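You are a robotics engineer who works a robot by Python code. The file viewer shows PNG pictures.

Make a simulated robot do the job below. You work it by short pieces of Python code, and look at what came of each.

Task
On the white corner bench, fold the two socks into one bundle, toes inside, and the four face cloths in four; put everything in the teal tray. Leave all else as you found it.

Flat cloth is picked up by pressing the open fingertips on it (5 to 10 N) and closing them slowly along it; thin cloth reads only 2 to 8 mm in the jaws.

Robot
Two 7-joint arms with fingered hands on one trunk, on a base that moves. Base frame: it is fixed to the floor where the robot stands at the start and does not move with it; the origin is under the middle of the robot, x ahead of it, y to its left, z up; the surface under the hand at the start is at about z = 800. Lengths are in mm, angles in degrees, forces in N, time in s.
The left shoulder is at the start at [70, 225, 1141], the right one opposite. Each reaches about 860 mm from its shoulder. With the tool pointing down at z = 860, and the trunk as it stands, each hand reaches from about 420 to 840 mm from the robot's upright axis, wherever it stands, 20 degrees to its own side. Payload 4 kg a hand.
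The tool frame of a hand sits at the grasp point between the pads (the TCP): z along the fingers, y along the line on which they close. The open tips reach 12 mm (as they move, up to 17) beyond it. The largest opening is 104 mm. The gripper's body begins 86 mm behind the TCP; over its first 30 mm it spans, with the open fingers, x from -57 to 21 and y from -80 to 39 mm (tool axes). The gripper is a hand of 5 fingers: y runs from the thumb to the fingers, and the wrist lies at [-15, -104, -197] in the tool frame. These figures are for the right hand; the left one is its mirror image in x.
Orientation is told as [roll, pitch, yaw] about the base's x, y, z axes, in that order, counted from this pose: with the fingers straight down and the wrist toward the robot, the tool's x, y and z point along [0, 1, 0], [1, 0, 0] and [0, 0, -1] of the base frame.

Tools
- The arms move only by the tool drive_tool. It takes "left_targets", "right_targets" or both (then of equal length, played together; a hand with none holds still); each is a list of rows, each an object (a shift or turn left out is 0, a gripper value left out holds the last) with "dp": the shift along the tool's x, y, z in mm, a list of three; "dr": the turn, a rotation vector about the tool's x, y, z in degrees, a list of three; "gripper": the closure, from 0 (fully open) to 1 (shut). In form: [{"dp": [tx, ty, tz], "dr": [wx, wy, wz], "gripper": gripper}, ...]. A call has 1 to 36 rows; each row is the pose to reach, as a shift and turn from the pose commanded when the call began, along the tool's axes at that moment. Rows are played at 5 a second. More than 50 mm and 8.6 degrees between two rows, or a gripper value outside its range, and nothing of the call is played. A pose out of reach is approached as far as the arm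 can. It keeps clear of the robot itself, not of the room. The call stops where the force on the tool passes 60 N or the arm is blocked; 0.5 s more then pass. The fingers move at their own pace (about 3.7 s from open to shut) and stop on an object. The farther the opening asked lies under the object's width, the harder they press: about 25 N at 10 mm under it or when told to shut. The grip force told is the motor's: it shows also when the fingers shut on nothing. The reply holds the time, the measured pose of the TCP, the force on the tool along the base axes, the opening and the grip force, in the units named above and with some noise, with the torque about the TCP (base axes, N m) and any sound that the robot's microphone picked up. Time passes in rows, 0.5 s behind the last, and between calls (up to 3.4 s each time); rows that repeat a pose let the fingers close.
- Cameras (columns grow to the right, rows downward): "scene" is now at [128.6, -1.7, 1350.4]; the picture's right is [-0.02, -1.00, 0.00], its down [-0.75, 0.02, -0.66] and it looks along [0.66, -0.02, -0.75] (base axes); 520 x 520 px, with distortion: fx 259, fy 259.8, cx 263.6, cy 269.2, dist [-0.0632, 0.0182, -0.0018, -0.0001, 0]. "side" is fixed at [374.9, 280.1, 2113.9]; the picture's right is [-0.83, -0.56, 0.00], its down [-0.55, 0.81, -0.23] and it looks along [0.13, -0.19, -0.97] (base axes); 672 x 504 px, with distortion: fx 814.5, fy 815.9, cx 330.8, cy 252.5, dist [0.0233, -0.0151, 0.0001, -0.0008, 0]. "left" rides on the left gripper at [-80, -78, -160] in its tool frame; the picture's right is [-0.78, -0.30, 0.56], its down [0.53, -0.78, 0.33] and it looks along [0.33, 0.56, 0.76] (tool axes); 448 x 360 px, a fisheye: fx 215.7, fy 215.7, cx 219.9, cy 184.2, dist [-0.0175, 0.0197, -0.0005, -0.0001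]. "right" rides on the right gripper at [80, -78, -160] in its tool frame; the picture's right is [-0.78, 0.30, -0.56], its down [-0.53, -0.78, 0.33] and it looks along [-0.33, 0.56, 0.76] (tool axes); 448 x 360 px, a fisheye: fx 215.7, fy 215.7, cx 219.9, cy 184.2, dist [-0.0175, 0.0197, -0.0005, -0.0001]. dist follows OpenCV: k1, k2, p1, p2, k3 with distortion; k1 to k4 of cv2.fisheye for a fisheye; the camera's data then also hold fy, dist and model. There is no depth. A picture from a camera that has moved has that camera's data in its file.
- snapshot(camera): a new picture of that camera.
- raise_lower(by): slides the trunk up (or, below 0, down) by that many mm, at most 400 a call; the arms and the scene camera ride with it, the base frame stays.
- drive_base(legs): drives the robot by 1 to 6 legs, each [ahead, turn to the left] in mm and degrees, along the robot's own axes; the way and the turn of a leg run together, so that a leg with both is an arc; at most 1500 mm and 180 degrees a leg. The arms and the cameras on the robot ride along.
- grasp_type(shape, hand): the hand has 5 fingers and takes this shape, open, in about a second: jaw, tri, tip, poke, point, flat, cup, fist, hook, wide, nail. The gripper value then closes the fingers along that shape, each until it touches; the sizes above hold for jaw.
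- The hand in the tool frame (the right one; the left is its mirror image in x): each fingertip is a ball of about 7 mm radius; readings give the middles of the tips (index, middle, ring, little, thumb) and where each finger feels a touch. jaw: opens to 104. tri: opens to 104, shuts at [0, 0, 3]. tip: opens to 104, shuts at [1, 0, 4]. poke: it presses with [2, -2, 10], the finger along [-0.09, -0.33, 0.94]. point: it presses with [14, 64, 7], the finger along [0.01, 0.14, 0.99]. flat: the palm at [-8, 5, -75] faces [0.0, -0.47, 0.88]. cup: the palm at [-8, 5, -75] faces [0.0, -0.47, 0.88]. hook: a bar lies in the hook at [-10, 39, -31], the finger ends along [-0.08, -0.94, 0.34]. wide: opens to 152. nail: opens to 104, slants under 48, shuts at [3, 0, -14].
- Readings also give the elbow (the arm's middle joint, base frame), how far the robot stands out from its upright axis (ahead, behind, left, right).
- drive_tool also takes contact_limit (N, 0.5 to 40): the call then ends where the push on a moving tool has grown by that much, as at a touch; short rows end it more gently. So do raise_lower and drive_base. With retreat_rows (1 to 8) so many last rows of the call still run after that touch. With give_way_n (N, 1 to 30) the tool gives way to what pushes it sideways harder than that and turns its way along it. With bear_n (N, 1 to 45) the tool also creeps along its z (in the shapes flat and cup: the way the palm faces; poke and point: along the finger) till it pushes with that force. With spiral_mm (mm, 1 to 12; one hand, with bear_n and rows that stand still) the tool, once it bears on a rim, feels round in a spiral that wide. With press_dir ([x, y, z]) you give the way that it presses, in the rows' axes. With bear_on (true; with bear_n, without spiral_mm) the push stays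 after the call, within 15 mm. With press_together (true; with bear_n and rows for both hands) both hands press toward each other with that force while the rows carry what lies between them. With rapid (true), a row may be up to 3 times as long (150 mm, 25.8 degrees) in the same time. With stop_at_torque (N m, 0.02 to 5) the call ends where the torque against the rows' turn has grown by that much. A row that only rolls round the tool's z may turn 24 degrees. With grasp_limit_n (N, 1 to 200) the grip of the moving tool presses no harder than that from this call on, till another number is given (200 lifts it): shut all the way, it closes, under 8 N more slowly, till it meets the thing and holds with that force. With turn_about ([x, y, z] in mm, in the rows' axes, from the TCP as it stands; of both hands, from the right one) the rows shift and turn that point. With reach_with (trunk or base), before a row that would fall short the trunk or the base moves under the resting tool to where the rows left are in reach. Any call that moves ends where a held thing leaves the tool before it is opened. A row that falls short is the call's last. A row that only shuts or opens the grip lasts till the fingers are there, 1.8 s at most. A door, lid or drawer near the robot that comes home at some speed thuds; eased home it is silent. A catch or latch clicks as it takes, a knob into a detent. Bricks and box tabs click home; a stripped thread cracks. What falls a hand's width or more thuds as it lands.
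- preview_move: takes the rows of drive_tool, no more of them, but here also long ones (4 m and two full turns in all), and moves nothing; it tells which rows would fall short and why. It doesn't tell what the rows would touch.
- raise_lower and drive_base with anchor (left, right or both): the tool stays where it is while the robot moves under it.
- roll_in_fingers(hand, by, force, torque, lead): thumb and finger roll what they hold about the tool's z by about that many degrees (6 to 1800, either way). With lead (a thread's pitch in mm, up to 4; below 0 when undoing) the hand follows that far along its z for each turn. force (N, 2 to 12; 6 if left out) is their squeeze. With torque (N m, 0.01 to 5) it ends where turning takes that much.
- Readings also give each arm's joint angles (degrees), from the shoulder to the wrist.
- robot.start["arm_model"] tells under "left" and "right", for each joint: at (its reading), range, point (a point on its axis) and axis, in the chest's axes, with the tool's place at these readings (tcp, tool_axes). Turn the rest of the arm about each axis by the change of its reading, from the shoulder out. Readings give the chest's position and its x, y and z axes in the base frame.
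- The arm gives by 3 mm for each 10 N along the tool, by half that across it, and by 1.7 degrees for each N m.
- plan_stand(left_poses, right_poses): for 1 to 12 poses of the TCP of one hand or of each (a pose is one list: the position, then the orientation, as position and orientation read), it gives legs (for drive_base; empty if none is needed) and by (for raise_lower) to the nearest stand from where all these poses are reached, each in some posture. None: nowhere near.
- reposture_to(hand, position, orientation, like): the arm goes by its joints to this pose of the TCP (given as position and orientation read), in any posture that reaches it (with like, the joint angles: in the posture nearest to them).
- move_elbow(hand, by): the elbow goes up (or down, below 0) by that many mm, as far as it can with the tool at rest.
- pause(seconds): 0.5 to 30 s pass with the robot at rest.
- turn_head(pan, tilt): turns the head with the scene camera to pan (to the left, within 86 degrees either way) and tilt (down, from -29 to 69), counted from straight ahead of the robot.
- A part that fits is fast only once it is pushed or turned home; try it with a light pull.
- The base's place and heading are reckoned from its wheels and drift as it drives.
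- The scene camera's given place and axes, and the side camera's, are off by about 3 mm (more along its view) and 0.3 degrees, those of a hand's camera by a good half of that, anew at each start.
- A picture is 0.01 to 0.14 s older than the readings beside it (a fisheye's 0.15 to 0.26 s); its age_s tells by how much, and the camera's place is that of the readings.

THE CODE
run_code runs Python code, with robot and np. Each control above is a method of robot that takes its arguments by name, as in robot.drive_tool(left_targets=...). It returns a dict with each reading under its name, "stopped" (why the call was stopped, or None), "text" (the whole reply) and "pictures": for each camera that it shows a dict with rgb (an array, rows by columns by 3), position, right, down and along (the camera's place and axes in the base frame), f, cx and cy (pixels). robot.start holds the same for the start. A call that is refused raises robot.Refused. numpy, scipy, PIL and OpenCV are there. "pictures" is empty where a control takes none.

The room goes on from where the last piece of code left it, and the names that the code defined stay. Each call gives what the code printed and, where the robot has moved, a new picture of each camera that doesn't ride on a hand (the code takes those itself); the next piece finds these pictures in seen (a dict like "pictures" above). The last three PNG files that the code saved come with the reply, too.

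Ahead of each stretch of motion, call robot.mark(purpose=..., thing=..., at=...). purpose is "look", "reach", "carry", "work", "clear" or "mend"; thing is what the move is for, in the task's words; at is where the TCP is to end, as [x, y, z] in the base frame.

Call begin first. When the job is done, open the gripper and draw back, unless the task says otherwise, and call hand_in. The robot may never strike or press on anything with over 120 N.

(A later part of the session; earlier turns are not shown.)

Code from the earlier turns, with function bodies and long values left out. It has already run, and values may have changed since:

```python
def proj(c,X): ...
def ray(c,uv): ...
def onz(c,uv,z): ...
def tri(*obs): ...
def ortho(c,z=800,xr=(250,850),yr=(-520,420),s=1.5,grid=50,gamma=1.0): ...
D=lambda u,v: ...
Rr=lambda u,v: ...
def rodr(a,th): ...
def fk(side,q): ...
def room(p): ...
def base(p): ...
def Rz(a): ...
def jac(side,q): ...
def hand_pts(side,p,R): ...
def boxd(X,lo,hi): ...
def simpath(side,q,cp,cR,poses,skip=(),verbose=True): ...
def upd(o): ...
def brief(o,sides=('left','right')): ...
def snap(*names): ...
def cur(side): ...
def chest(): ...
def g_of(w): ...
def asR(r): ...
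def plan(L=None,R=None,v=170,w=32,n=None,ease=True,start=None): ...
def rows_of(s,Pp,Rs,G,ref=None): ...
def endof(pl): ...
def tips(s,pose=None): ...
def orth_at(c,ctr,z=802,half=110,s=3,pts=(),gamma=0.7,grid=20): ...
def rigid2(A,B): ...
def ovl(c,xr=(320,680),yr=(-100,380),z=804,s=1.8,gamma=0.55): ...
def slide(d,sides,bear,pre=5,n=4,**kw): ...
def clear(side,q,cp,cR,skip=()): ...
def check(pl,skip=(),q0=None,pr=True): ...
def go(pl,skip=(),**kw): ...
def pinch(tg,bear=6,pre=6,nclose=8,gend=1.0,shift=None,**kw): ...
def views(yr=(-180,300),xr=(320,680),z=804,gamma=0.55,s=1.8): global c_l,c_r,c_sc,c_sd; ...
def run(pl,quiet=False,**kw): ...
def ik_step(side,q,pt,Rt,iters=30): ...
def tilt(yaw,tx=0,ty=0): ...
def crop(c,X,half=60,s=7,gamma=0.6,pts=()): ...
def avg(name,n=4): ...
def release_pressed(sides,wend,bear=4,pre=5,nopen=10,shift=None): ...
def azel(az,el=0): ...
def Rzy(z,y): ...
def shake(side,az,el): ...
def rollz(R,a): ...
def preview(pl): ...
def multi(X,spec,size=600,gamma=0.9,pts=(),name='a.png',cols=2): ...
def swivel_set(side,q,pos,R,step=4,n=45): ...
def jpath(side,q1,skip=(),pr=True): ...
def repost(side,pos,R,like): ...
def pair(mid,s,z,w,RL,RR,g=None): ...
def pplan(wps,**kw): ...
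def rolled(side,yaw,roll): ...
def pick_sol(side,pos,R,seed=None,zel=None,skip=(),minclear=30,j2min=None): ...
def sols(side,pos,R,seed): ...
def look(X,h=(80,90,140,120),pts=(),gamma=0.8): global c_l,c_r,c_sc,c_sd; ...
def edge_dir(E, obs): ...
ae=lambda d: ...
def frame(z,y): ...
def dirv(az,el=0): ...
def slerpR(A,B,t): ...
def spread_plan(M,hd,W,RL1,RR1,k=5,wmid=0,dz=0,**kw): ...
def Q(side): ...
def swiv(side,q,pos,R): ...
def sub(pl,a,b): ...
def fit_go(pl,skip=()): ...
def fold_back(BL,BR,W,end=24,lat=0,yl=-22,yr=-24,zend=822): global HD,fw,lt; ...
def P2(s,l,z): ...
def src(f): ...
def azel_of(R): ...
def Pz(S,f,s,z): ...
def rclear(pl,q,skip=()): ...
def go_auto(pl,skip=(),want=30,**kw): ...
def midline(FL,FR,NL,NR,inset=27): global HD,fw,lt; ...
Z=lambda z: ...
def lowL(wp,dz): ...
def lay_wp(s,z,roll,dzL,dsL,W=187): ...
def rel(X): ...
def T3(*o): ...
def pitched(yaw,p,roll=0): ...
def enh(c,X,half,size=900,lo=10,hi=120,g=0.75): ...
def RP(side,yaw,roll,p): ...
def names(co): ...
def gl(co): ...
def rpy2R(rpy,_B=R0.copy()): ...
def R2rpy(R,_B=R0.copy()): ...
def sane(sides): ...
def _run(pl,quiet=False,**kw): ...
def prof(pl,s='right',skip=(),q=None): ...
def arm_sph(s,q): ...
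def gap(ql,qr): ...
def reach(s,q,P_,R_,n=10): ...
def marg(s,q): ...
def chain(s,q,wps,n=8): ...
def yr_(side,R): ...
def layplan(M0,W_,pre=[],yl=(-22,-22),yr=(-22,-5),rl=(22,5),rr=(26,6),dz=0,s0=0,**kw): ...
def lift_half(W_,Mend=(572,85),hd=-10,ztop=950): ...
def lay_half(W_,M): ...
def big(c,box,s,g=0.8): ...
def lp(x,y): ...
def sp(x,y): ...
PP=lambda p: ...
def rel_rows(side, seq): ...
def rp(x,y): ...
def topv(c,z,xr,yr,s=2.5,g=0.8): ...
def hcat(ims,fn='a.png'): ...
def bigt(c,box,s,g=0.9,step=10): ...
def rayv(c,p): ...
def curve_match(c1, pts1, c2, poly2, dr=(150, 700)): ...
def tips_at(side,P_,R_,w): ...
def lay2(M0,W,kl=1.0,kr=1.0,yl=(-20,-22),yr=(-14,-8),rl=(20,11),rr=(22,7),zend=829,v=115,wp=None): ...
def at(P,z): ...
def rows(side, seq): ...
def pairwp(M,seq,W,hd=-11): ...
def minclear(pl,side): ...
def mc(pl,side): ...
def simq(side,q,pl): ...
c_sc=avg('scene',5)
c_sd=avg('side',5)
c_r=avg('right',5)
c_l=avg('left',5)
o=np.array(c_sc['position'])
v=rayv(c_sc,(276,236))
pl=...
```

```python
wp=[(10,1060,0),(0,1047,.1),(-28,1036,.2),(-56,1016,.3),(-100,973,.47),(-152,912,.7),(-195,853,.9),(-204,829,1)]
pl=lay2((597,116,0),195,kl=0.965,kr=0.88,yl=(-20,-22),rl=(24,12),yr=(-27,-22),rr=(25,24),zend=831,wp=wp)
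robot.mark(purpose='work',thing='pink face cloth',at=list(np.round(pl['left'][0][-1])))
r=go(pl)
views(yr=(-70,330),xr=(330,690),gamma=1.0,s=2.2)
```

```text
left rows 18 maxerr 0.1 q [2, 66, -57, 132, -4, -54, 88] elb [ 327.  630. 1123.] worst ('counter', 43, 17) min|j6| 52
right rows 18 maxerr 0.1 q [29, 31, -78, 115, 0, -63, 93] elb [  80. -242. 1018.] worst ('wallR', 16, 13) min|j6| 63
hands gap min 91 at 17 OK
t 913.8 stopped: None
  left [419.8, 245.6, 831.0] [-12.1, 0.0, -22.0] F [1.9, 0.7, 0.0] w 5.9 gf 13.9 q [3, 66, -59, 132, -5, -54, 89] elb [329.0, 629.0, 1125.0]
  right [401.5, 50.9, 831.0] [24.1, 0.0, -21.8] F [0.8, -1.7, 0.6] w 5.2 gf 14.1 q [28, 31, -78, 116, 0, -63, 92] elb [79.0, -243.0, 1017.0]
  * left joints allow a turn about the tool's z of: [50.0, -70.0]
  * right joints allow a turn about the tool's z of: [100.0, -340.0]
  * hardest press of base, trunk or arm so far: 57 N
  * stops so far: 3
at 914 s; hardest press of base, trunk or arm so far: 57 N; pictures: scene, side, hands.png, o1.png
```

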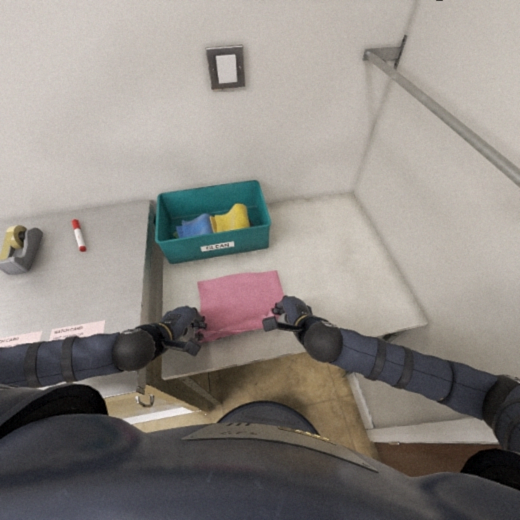

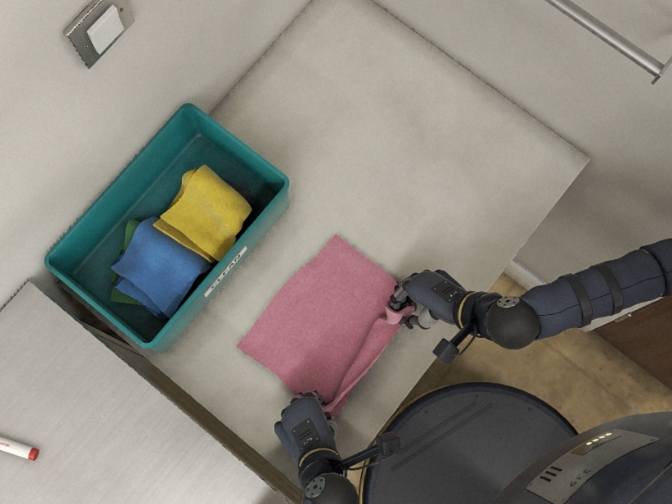

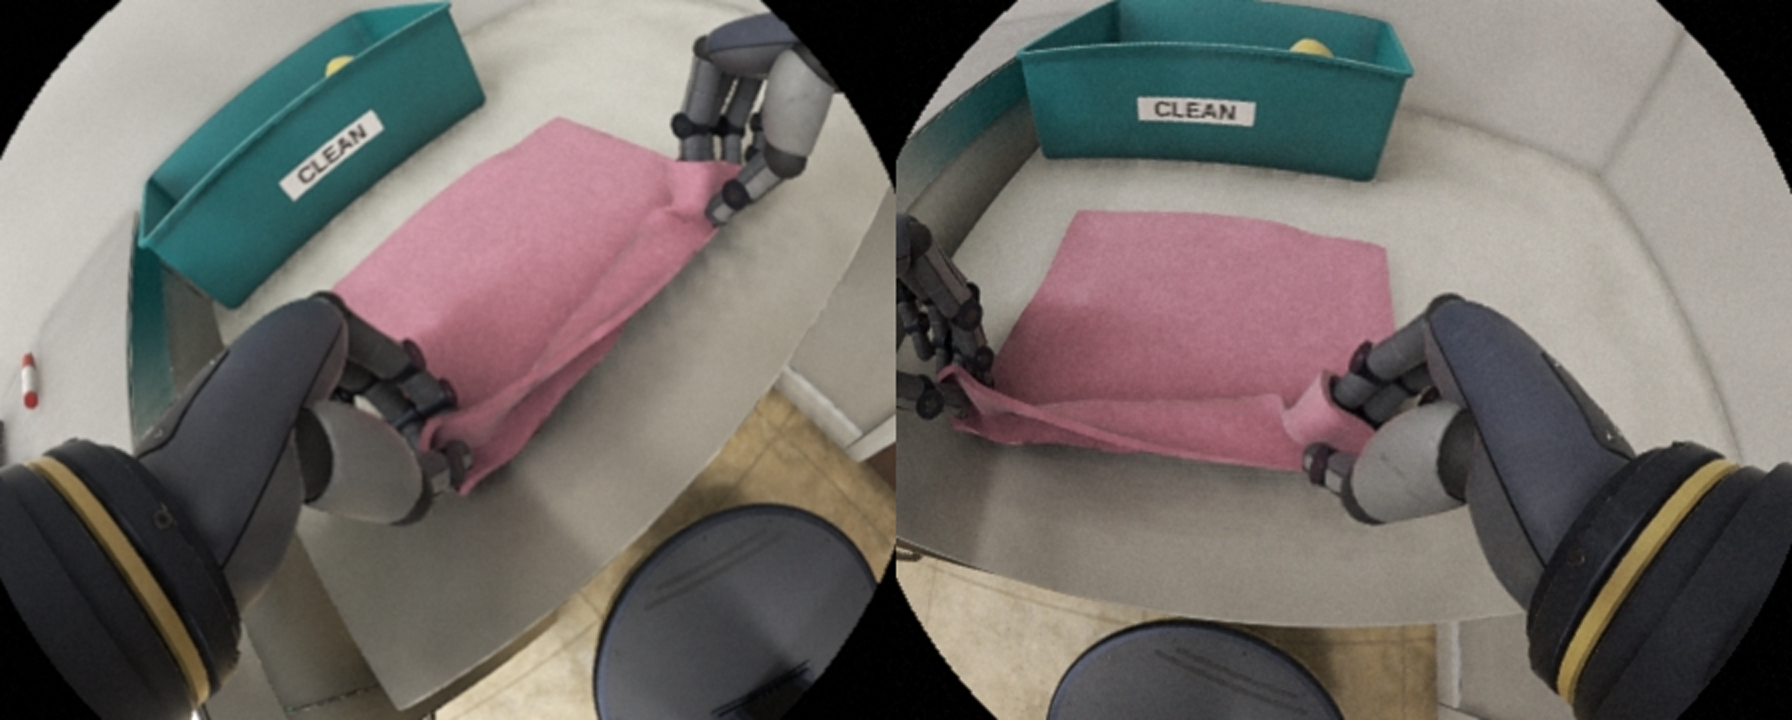

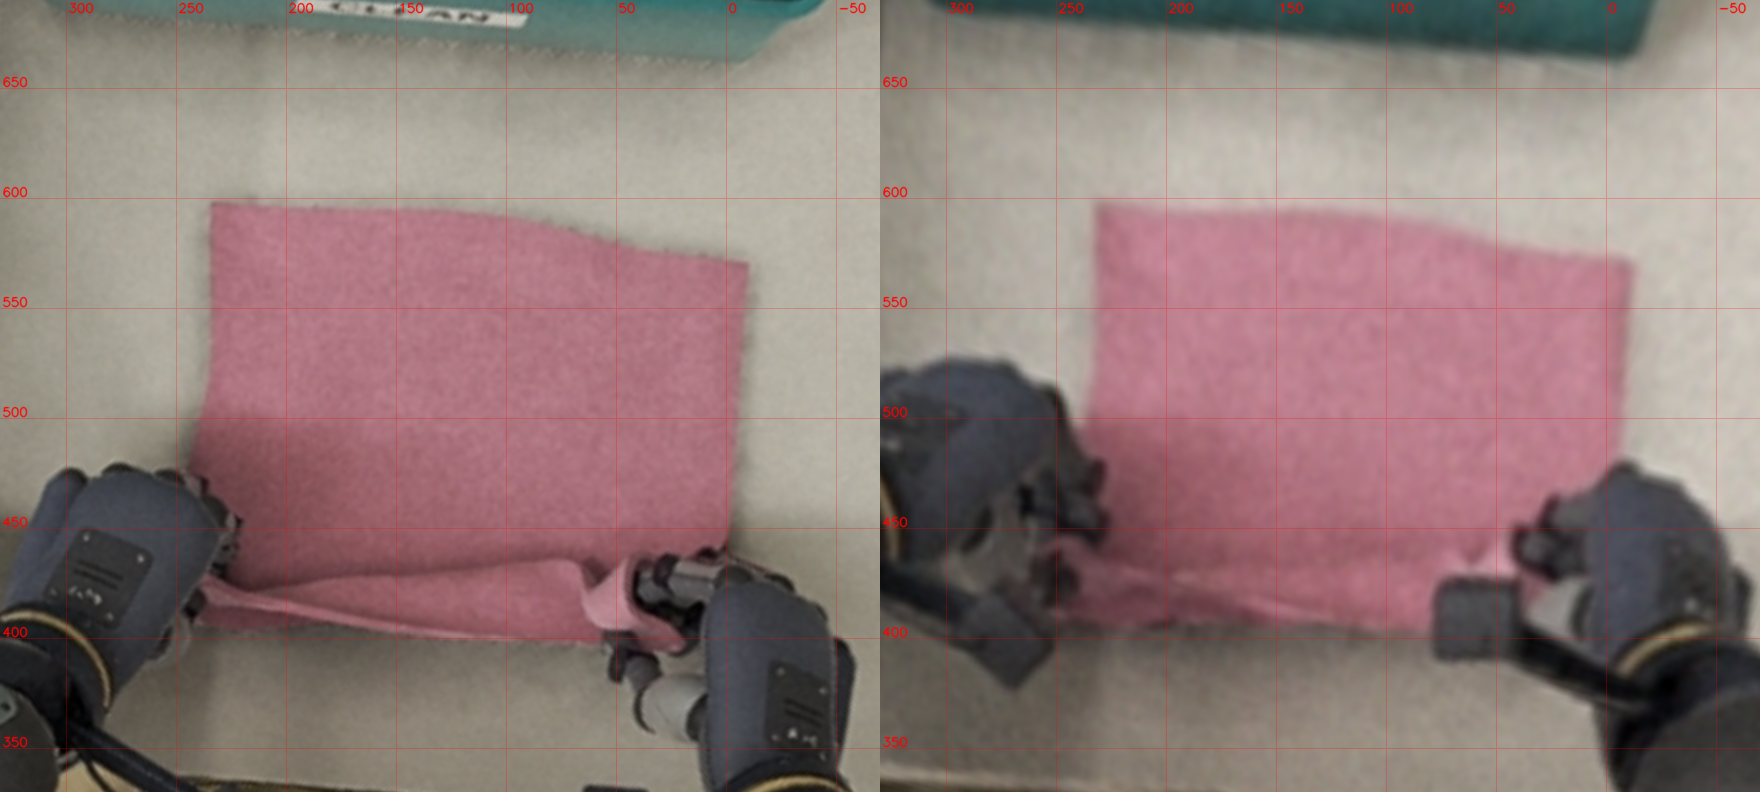

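```python
HD=-5; fw=np.array([np.cos(np.radians(HD)),np.sin(np.radians(HD)),0]); lt=np.array([-fw[1],fw[0],0])
FL=np.array([598,234,804.]); FR=np.array([571,-10,804.])
TL=FL-fw*109-lt*27; TR=FR-fw*109+lt*27; print(TL,TR)
PL,RL_=cur('left'); PR,RR_=cur('right')
RLm=rolled('left',-15,5); RRm=rolled('right',2,5)
plA={'left':rows('left',[(2,at(PL-fw*10,827),rolled('left',-22,11),1.0),(5,at(PL-fw*24,826),rolled('left',-22,10),g_of(18)),(9,at(PL-fw*58,826),rolled('left',-22,9),g_of(30)),(11,at(PL-fw*58,856),rolled('left',-22,9),g_of(40))]),
    'right':rows('right',[(2,at(PR-fw*18,828),rolled('right',-22,22),1.0),(5,at(PR-fw*28-lt*4,828),rolled('right',-21,18),g_of(20)),(9,at(PR-fw*36-lt*30,838),rolled('right',-19,11),g_of(34)),(11,at(PR-fw*30-lt*40,864),rolled('right',-16,7),g_of(42))])}
check(plA); prof(plA,'right')
```

```text
[487.06157285 216.60271911 804.        ] [464.76798296  26.39723281 804.        ]
left rows 11 maxerr 0.1 q [-3, 65, -61, 143, -14, -66, 89] elb [ 313.  633. 1118.] worst ('counter', 42, 1) min|j6| 55
right rows 11 maxerr 0.2 q [35, 33, -81, 125, 5, -82, 80] elb [  97. -261. 1038.] worst ('wallR', 0, 10) min|j6| 65
hands gap min 72 at 4 NOT OK
[('wallR', 16), ('wallR', 17), ('wallR', 17), ('wallR', 17), ('wallR', 18), ('wallR', 18), ('wallR', 15), ('wallR', 12), ('wallR', 9), ('wallR', 6), ('wallR', 3), ('wallR', 0)]
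at 914 s; hardest press of base, trunk or arm so far: 57 N; pictures: none, as the robot has not moved
```

```python
plA={'left':rows('left',[(2,at(PL-fw*10,827),rolled('left',-22,11),1.0),(5,at(PL-fw*24,826),rolled('left',-22,10),g_of(18)),(9,at(PL-fw*56,826),rolled('left',-22,10),g_of(30)),(11,at(PL-fw*54,856),rolled('left',-23,10),g_of(40))]),
    'right':rows('right',[(2,at(PR-fw*18,828),rolled('right',-22,22),1.0),(5,at(PR-fw*28-lt*4,828),rolled('right',-22,18),g_of(20)),(9,at(PR-fw*35-lt*24,841),rolled('right',-23,12),g_of(34)),(11,at(PR-fw*24-lt*28,868),rolled('right',-22,8),g_of(42))])}
ck=check(plA); prof(plA,'right')
if ck['ok']:
    robot.mark(purpose='clear',thing='pink face cloth',at=list(np.round(at(PL-fw*54,856))))
    r=go(plA)
    views(yr=(-70,330),xr=(290,650),gamma=1.0,s=2.2)
```

```text
left rows 11 maxerr 0.2 q [-3, 67, -61, 142, -13, -63, 90] elb [ 316.  636. 1125.] worst ('counter', 42, 1) min|j6| 55
right rows 11 maxerr 0.2 q [33, 29, -79, 124, 2, -88, 84] elb [ 105. -240. 1024.] worst ('wallR', 16, 8) min|j6| 65
hands gap min 70 at 4 OK
[('wallR', 16), ('wallR', 17), ('wallR', 17), ('wallR', 18), ('wallR', 19), ('wallR', 20), ('wallR', 19), ('wallR', 18), ('wallR', 17), ('wallR', 16), ('wallR', 19), ('wallR', 21)]
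left rows 11 maxerr 0.2 q [-3, 67, -61, 142, -13, -63, 90] elb [ 316.  636. 1125.] worst ('counter', 42, 1) min|j6| 55
right rows 11 maxerr 0.2 q [33, 29, -79, 124, 2, -88, 84] elb [ 105. -240. 1024.] worst ('wallR', 16, 8) min|j6| 65
hands gap min 70 at 4 OK
t 916.3 stopped: None
  left [366.3, 250.5, 856.7] [-10.1, 0.1, -22.8] F [0.1, 1.3, -1.6] w 40.0 gf 0.1 q [-4, 66, -60, 142, -12, -64, 89] elb [314.0, 636.0, 1124.0]
  right [375.9, 25.1, 868.3] [7.8, 0.1, -22.0] F [-1.4, -1.7, 0.2] w 41.4 gf 0.1 q [33, 28, -79, 124, 3, -88, 84] elb [106.0, -240.0, 1024.0]
  * left joints allow a turn about the tool's z of: [50.0, -60.0]
  * right joints allow a turn about the tool's z of: [40.0, -80.0]
  * hardest press of base, trunk or arm so far: 57 N
  * stops so far: 3
at 916 s; hardest press of base, trunk or arm so far: 57 N; pictures: scene, side, hands.png, o1.png
```

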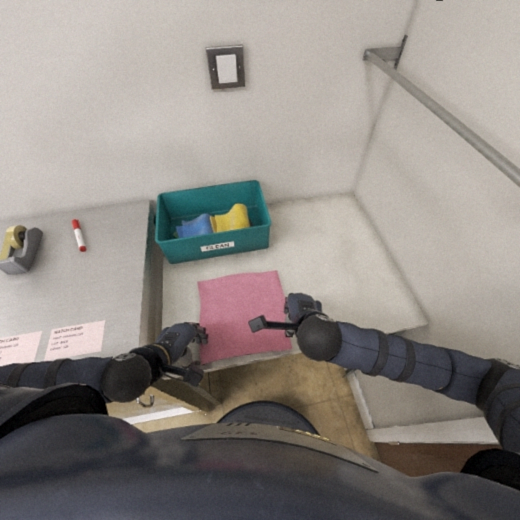

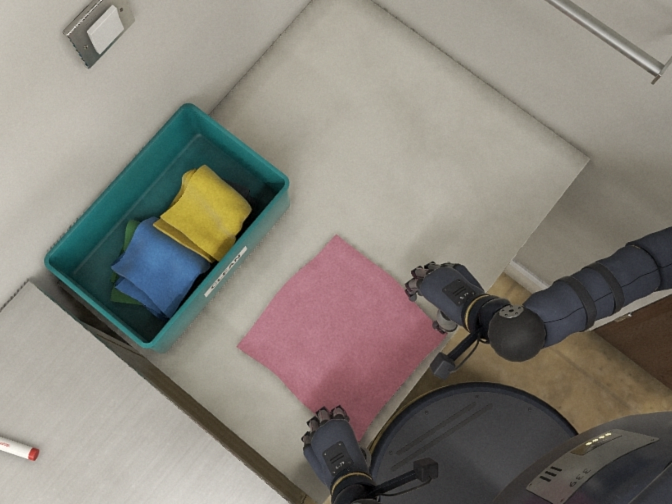

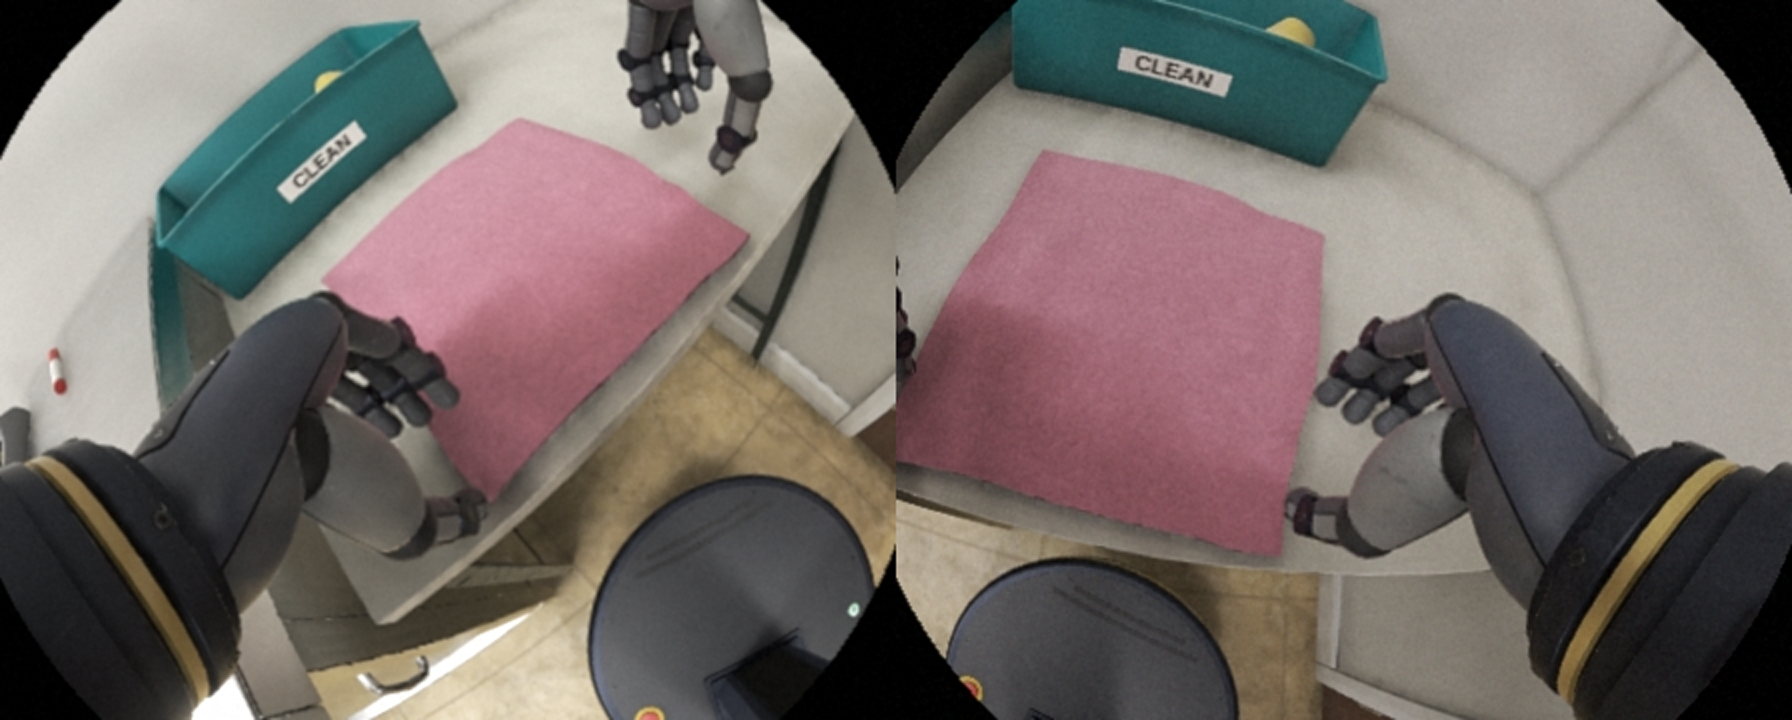

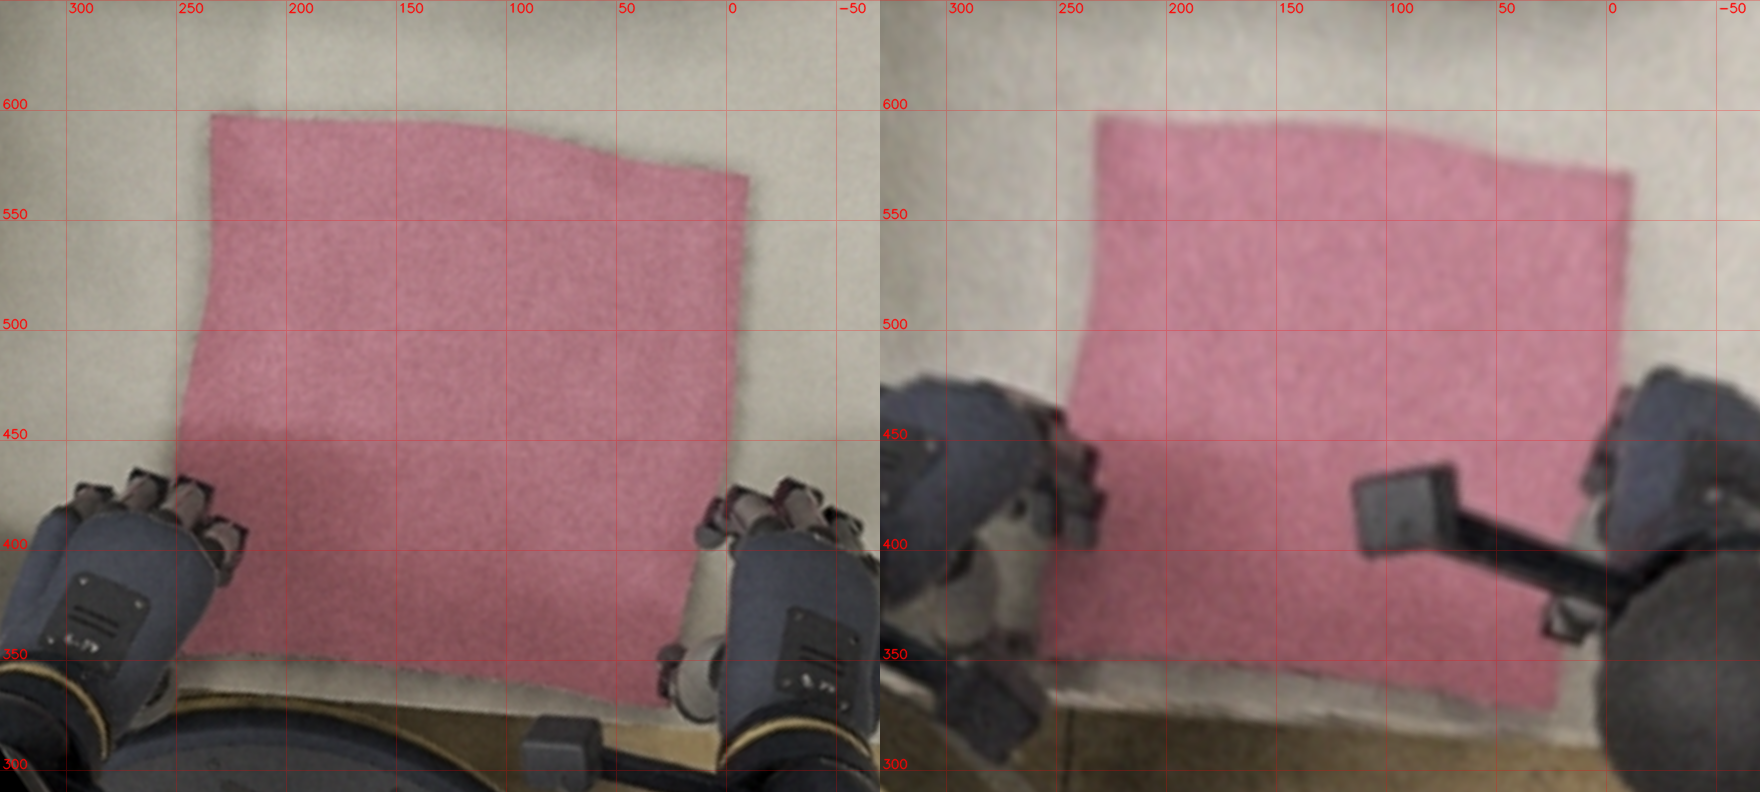

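```python
HD=-6.3; fw=np.array([np.cos(np.radians(HD)),np.sin(np.radians(HD)),0]); lt=np.array([-fw[1],fw[0],0])
TL=np.array([485.5,215,0.]); TR=np.array([464,25,0.])
RLm=rolled('left',-16,5); RRm=rolled('right',1,5)
PL,RL_=cur('left'); PR,RR_=cur('right')
pl=plan(L=[(at((PL+TL)/2,858),rolled('left',-19,7),g_of(46)),(at(TL-fw*8,840),RLm,g_of(48)),(at(TL,826),RLm,g_of(48))],
        R=[(at((PR+TR)/2,864),rolled('right',-11,6),g_of(46)),(at(TR-fw*6,841),rolled('right',-1,5),g_of(48)),(at(TR,826),RRm,g_of(48))],v=130)
ck=check(pl); prof(pl,'right')
if ck['ok']:
    robot.mark(purpose='reach',thing='pink face cloth',at=[485,215,826])
    r=go(pl)
    views(yr=(-70,330),xr=(290,650),gamma=1.0,s=2.2)
```

```text
left rows 7 maxerr 0.2 q [12, 54, -56, 124, 4, -68, 78] elb [ 348.  578. 1071.] worst ('counter', 59, 0) min|j6| 64
right rows 7 maxerr 0.2 q [43, 25, -81, 103, 18, -61, 60] elb [ 156. -242. 1052.] worst ('wallR', 19, 2) min|j6| 61
hands gap min 24 at 5 OK
[('wallR', 22), ('wallR', 21), ('wallR', 20), ('wallR', 19), ('wallR', 19), ('wallR', 21), ('wallR', 23), ('wallR', 24)]
left rows 7 maxerr 0.2 q [12, 54, -56, 124, 4, -68, 78] elb [ 348.  578. 1071.] worst ('counter', 59, 0) min|j6| 64
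right rows 7 maxerr 0.2 q [43, 25, -81, 103, 18, -61, 60] elb [ 156. -242. 1052.] worst ('wallR', 19, 2) min|j6| 61
hands gap min 24 at 5 OK
t 918.2 stopped: None
  left [484.8, 214.3, 825.4] [-5.0, 0.0, -16.4] F [-0.5, 0.8, -0.3] w 47.4 gf 0.0 q [13, 54, -56, 124, 4, -67, 78] elb [349.0, 578.0, 1072.0]
  right [463.5, 24.2, 825.8] [4.9, -0.2, 0.9] F [-1.8, -1.1, 2.0] w 47.4 gf 0.1 q [43, 25, -81, 102, 18, -61, 60] elb [155.0, -241.0, 1051.0]
  * left joints allow a turn about the tool's z of: [60.0, -60.0]
  * right joints allow a turn about the tool's z of: [80.0, -50.0]
  * hardest press of base, trunk or arm so far: 57 N
  * stops so far: 3
at 918 s; hardest press of base, trunk or arm so far: 57 N; pictures: scene, side, hands.png, o1.png
```

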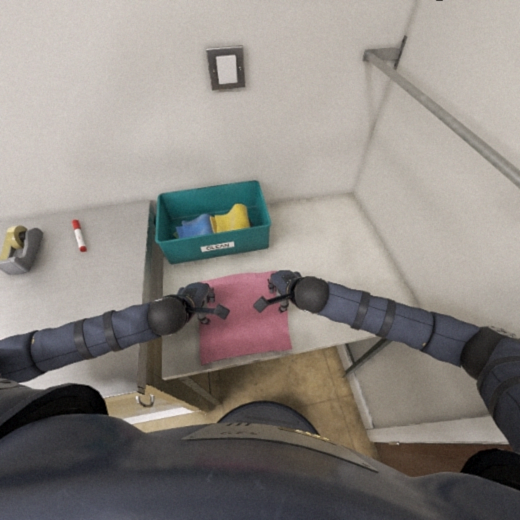

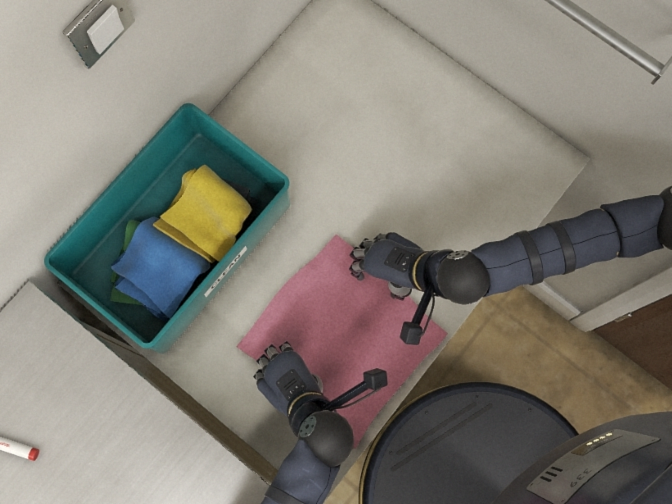

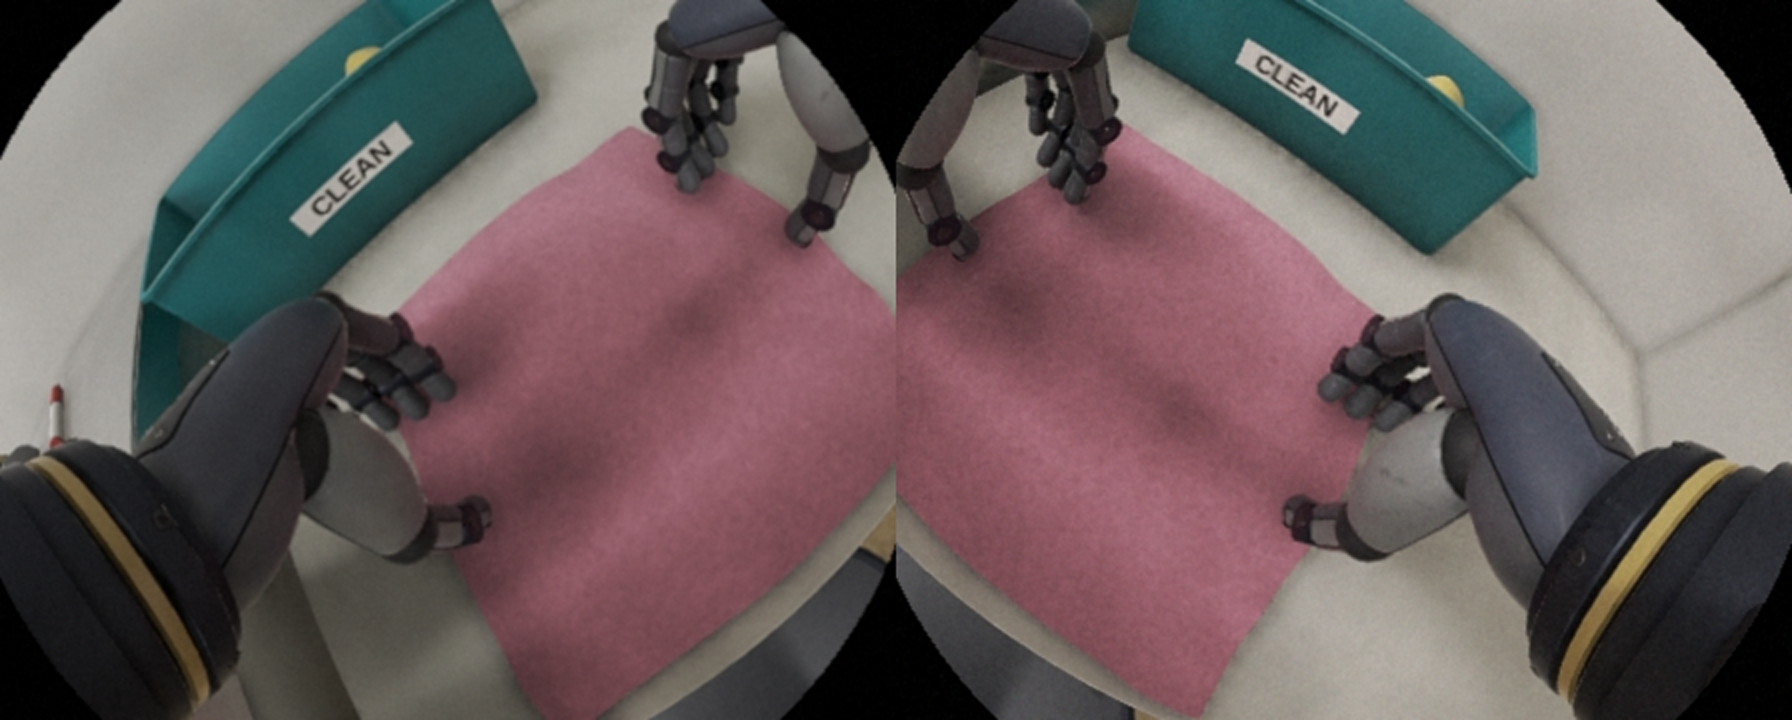

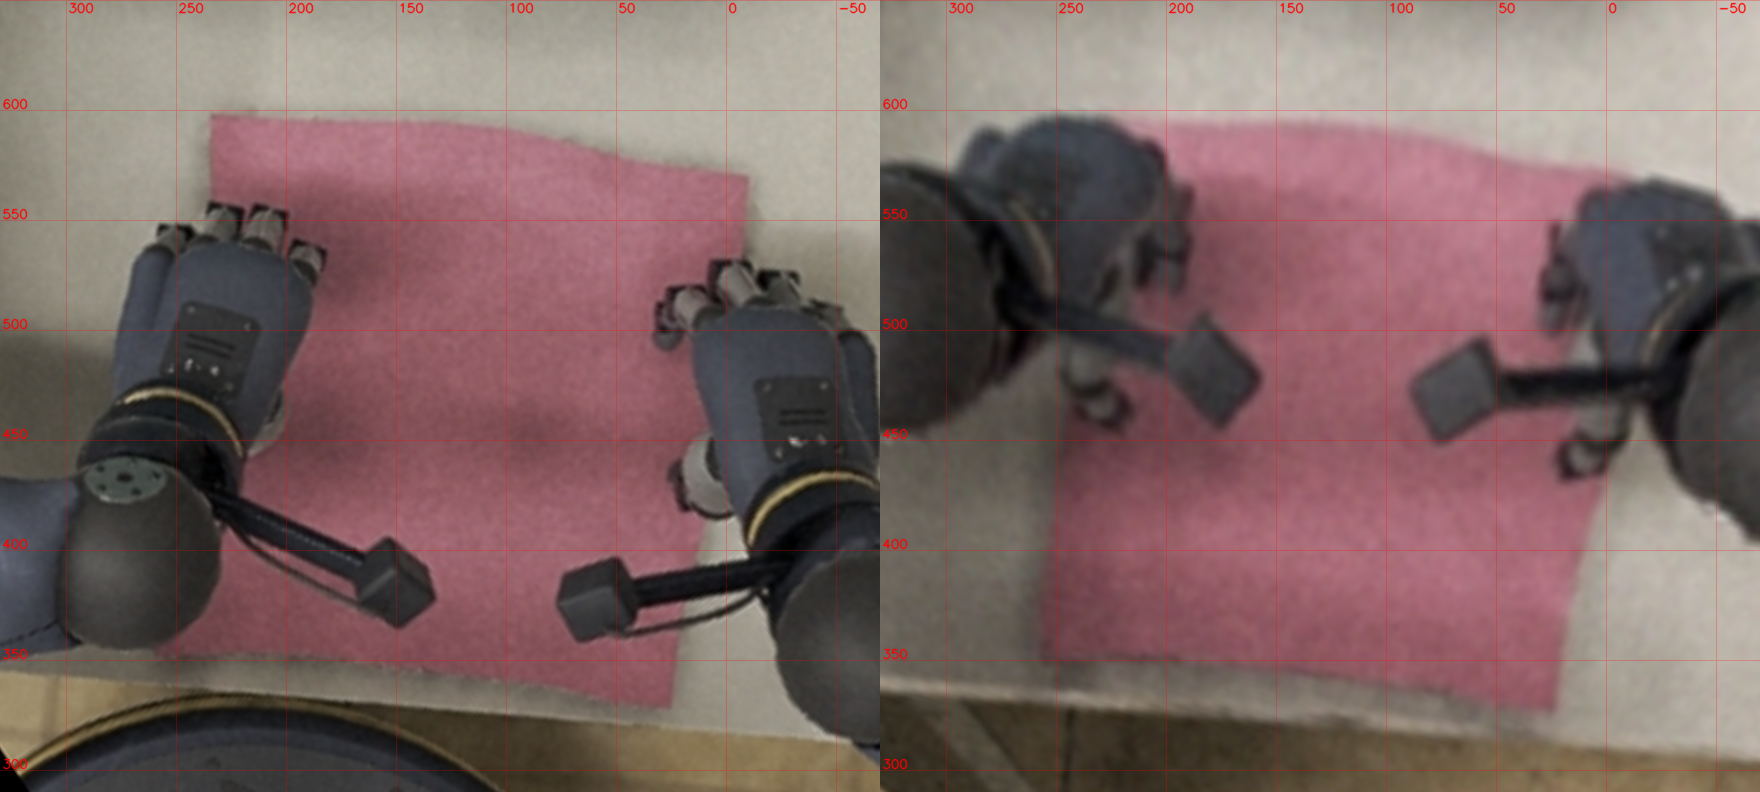

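```python
robot.mark(purpose='work',thing='pink face cloth',at=[485,215,815])
r=pinch({'left':[485,215,818],'right':[464,25,818]},bear=7,pre=6,nclose=10,grasp_limit_n=15)
views(yr=(-70,330),xr=(290,650),gamma=1.0,s=2.2)
```

```text
t 924.1 stopped: None
  left [485.8, 213.9, 812.8] [-5.0, -0.5, -16.5] F [-0.1, -1.0, 6.7] w 11.5 gf 15.1 q [12, 53, -56, 122, 2, -65, 79] elb [345.0, 576.0, 1067.0]
  right [464.5, 27.4, 814.0] [5.2, -0.2, 0.9] F [-0.3, -0.2, 6.4] w 8.9 gf 15.5 q [42, 24, -81, 100, 16, -60, 60] elb [154.0, -236.0, 1046.0]
  * left_mean force: [-0.2, 0.29, 6.78]
  * right_mean force: [-0.8, -1.08, 5.74]
  * left joints allow a turn about the tool's z of: [60.0, -90.0]
  * right joints allow a turn about the tool's z of: [90.0, -50.0]
  * hardest press of base, trunk or arm so far: 57 N
  * stops so far: 3
at 924 s; hardest press of base, trunk or arm so far: 57 N; pictures: scene, side, hands.png, o1.png
```

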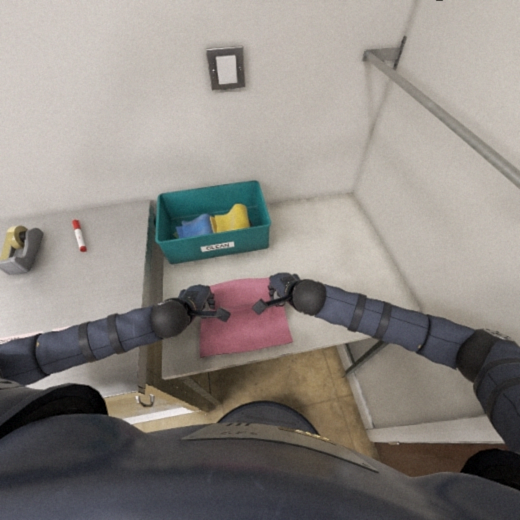

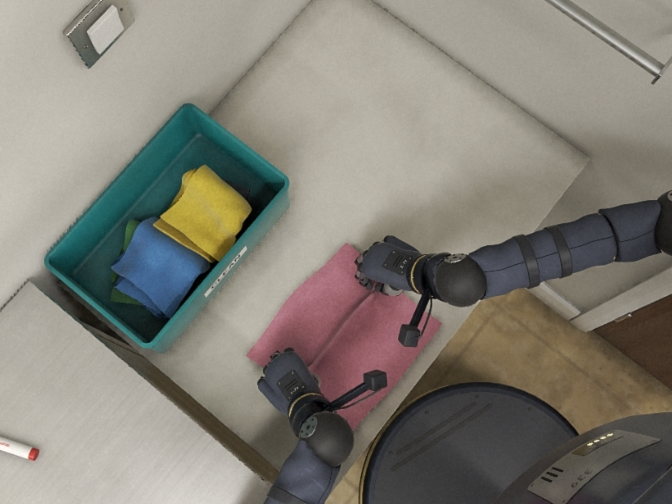

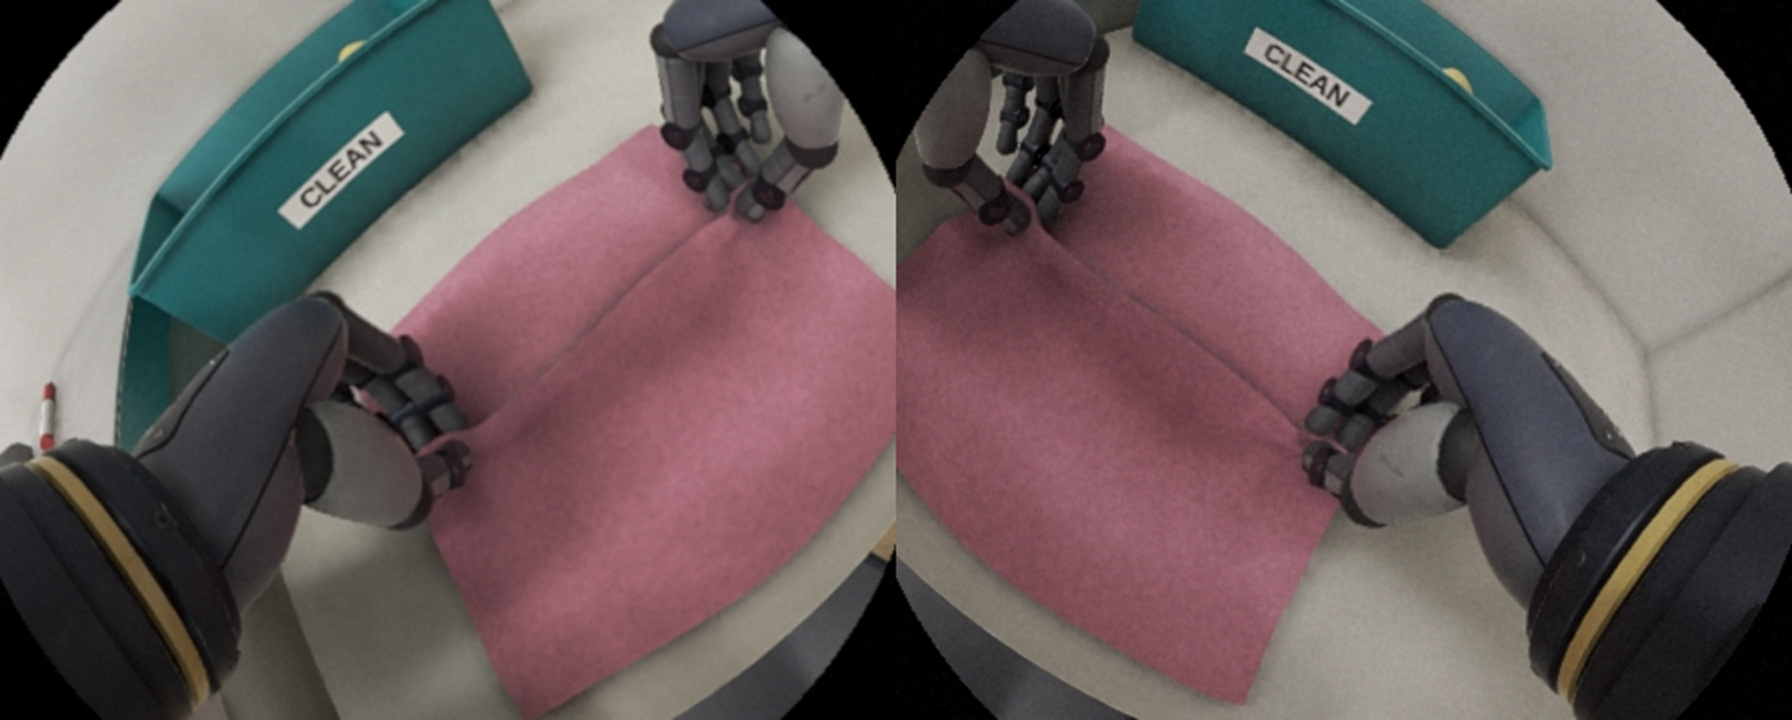

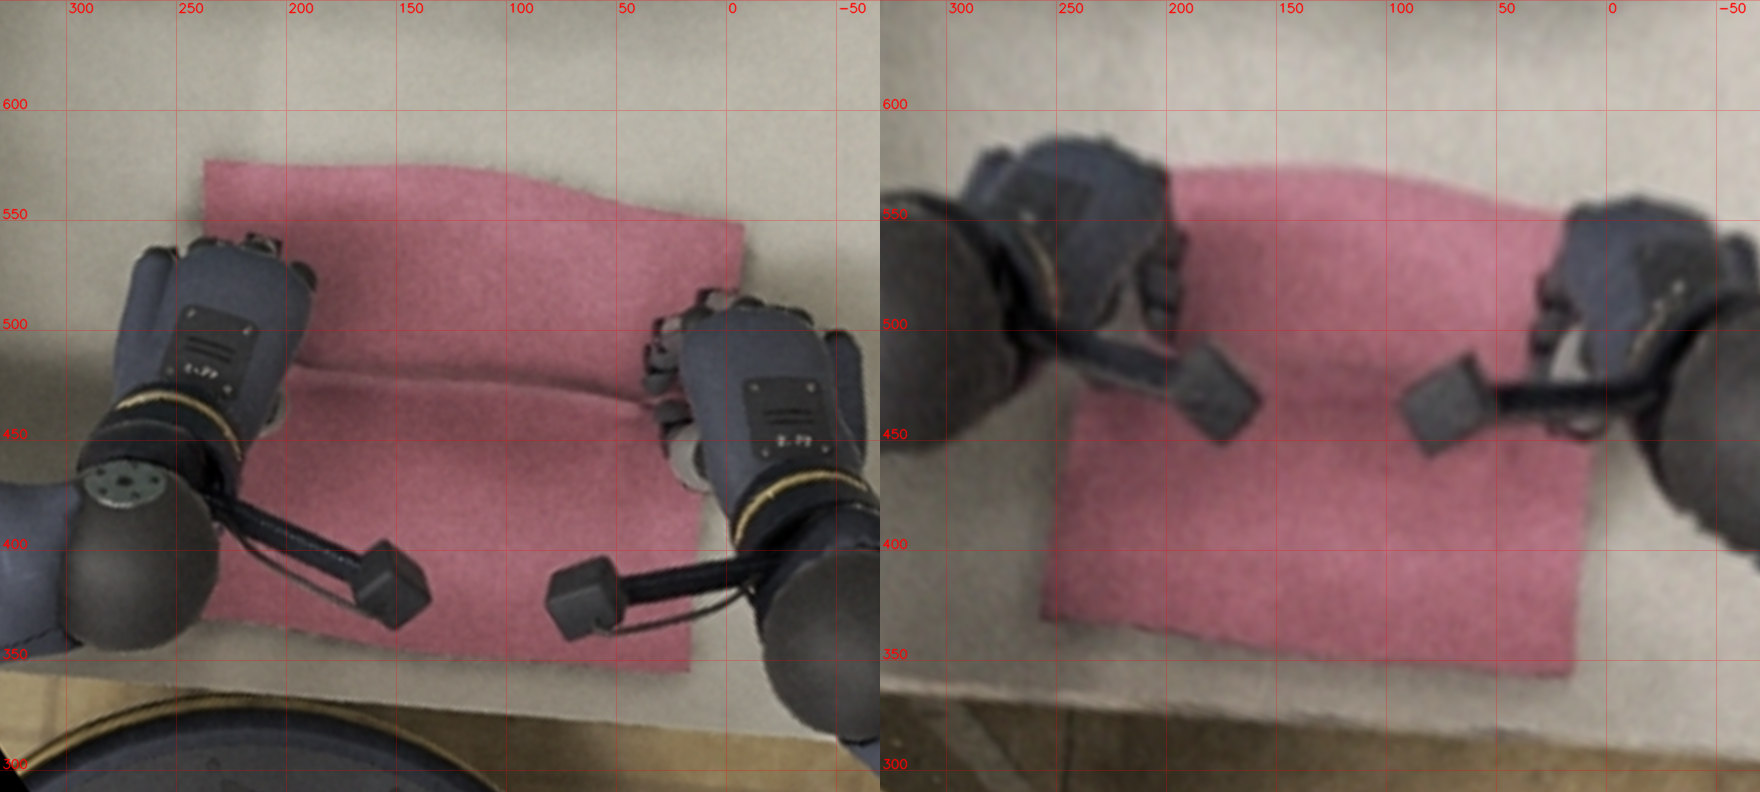

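```python
pl=lift_half(186,Mend=(576,98),hd=-10,ztop=950)
ck=check(pl); prof(pl,'right')
if ck['ok']:
    robot.mark(purpose='work',thing='pink face cloth',at=list(np.round(pl['left'][0][-1])))
    r=go(pl)
    c_sc=avg('scene',5); c_sd=avg('side',5); c_r=avg('right',5); c_l=avg('left',5)
    hcat([bigt(c_sc,(175,205,300,300),7),bigt(c_sd,(210,180,370,360),4)],'a.png')
    hcat([bigt(c_l,(170,100,420,320),3.6),bigt(c_r,(0,100,250,320),3.6)],'o1.png')
```

```text
left rows 13 maxerr 0.1 q [30, 57, -45, 120, 34, -67, 67] elb [ 401.  568. 1114.] worst ('trayF', 54, 12) min|j6| 66
right rows 13 maxerr 0.2 q [54, 20, -69, 96, 34, -68, 61] elb [ 211. -235. 1095.] worst ('wallR', 16, 5) min|j6| 60
hands gap min 25 at 0 OK
[('wallR', 30), ('wallR', 28), ('wallR', 26), ('wallR', 22), ('wallR', 19), ('wallR', 17), ('wallR', 16), ('wallR', 16), ('wallR', 17), ('wallR', 20), ('wallR', 23), ('wallR', 28), ('wallR', 32), ('wallR', 35)]
left rows 13 maxerr 0.1 q [30, 57, -45, 120, 34, -67, 67] elb [ 401.  568. 1114.] worst ('trayF', 54, 12) min|j6| 66
right rows 13 maxerr 0.2 q [54, 20, -69, 96, 34, -68, 61] elb [ 211. -235. 1095.] worst ('wallR', 16, 5) min|j6| 60
hands gap min 25 at 0 OK
t 927.2 stopped: None
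  left [592.9, 190.7, 945.3] [-13.6, 0.6, -14.8] F [0.1, 1.3, -0.8] w 3.3 gf 15.1 q [30, 56, -44, 120, 34, -67, 66] elb [401.0, 566.0, 1111.0]
  right [560.1, 5.3, 945.3] [13.8, 0.1, -9.9] F [-1.1, -0.4, 0.0] w 5.2 gf 15.2 q [54, 20, -69, 96, 34, -68, 60] elb [211.0, -235.0, 1093.0]
  * left joints allow a turn about the tool's z of: [220.0, -110.0]
  * right joints allow a turn about the tool's z of: [130.0, -140.0]
  * hardest press of base, trunk or arm so far: 57 N
  * stops so far: 3
at 928 s; hardest press of base, trunk or arm so far: 57 N; pictures: scene, side, a.png, o1.png
```

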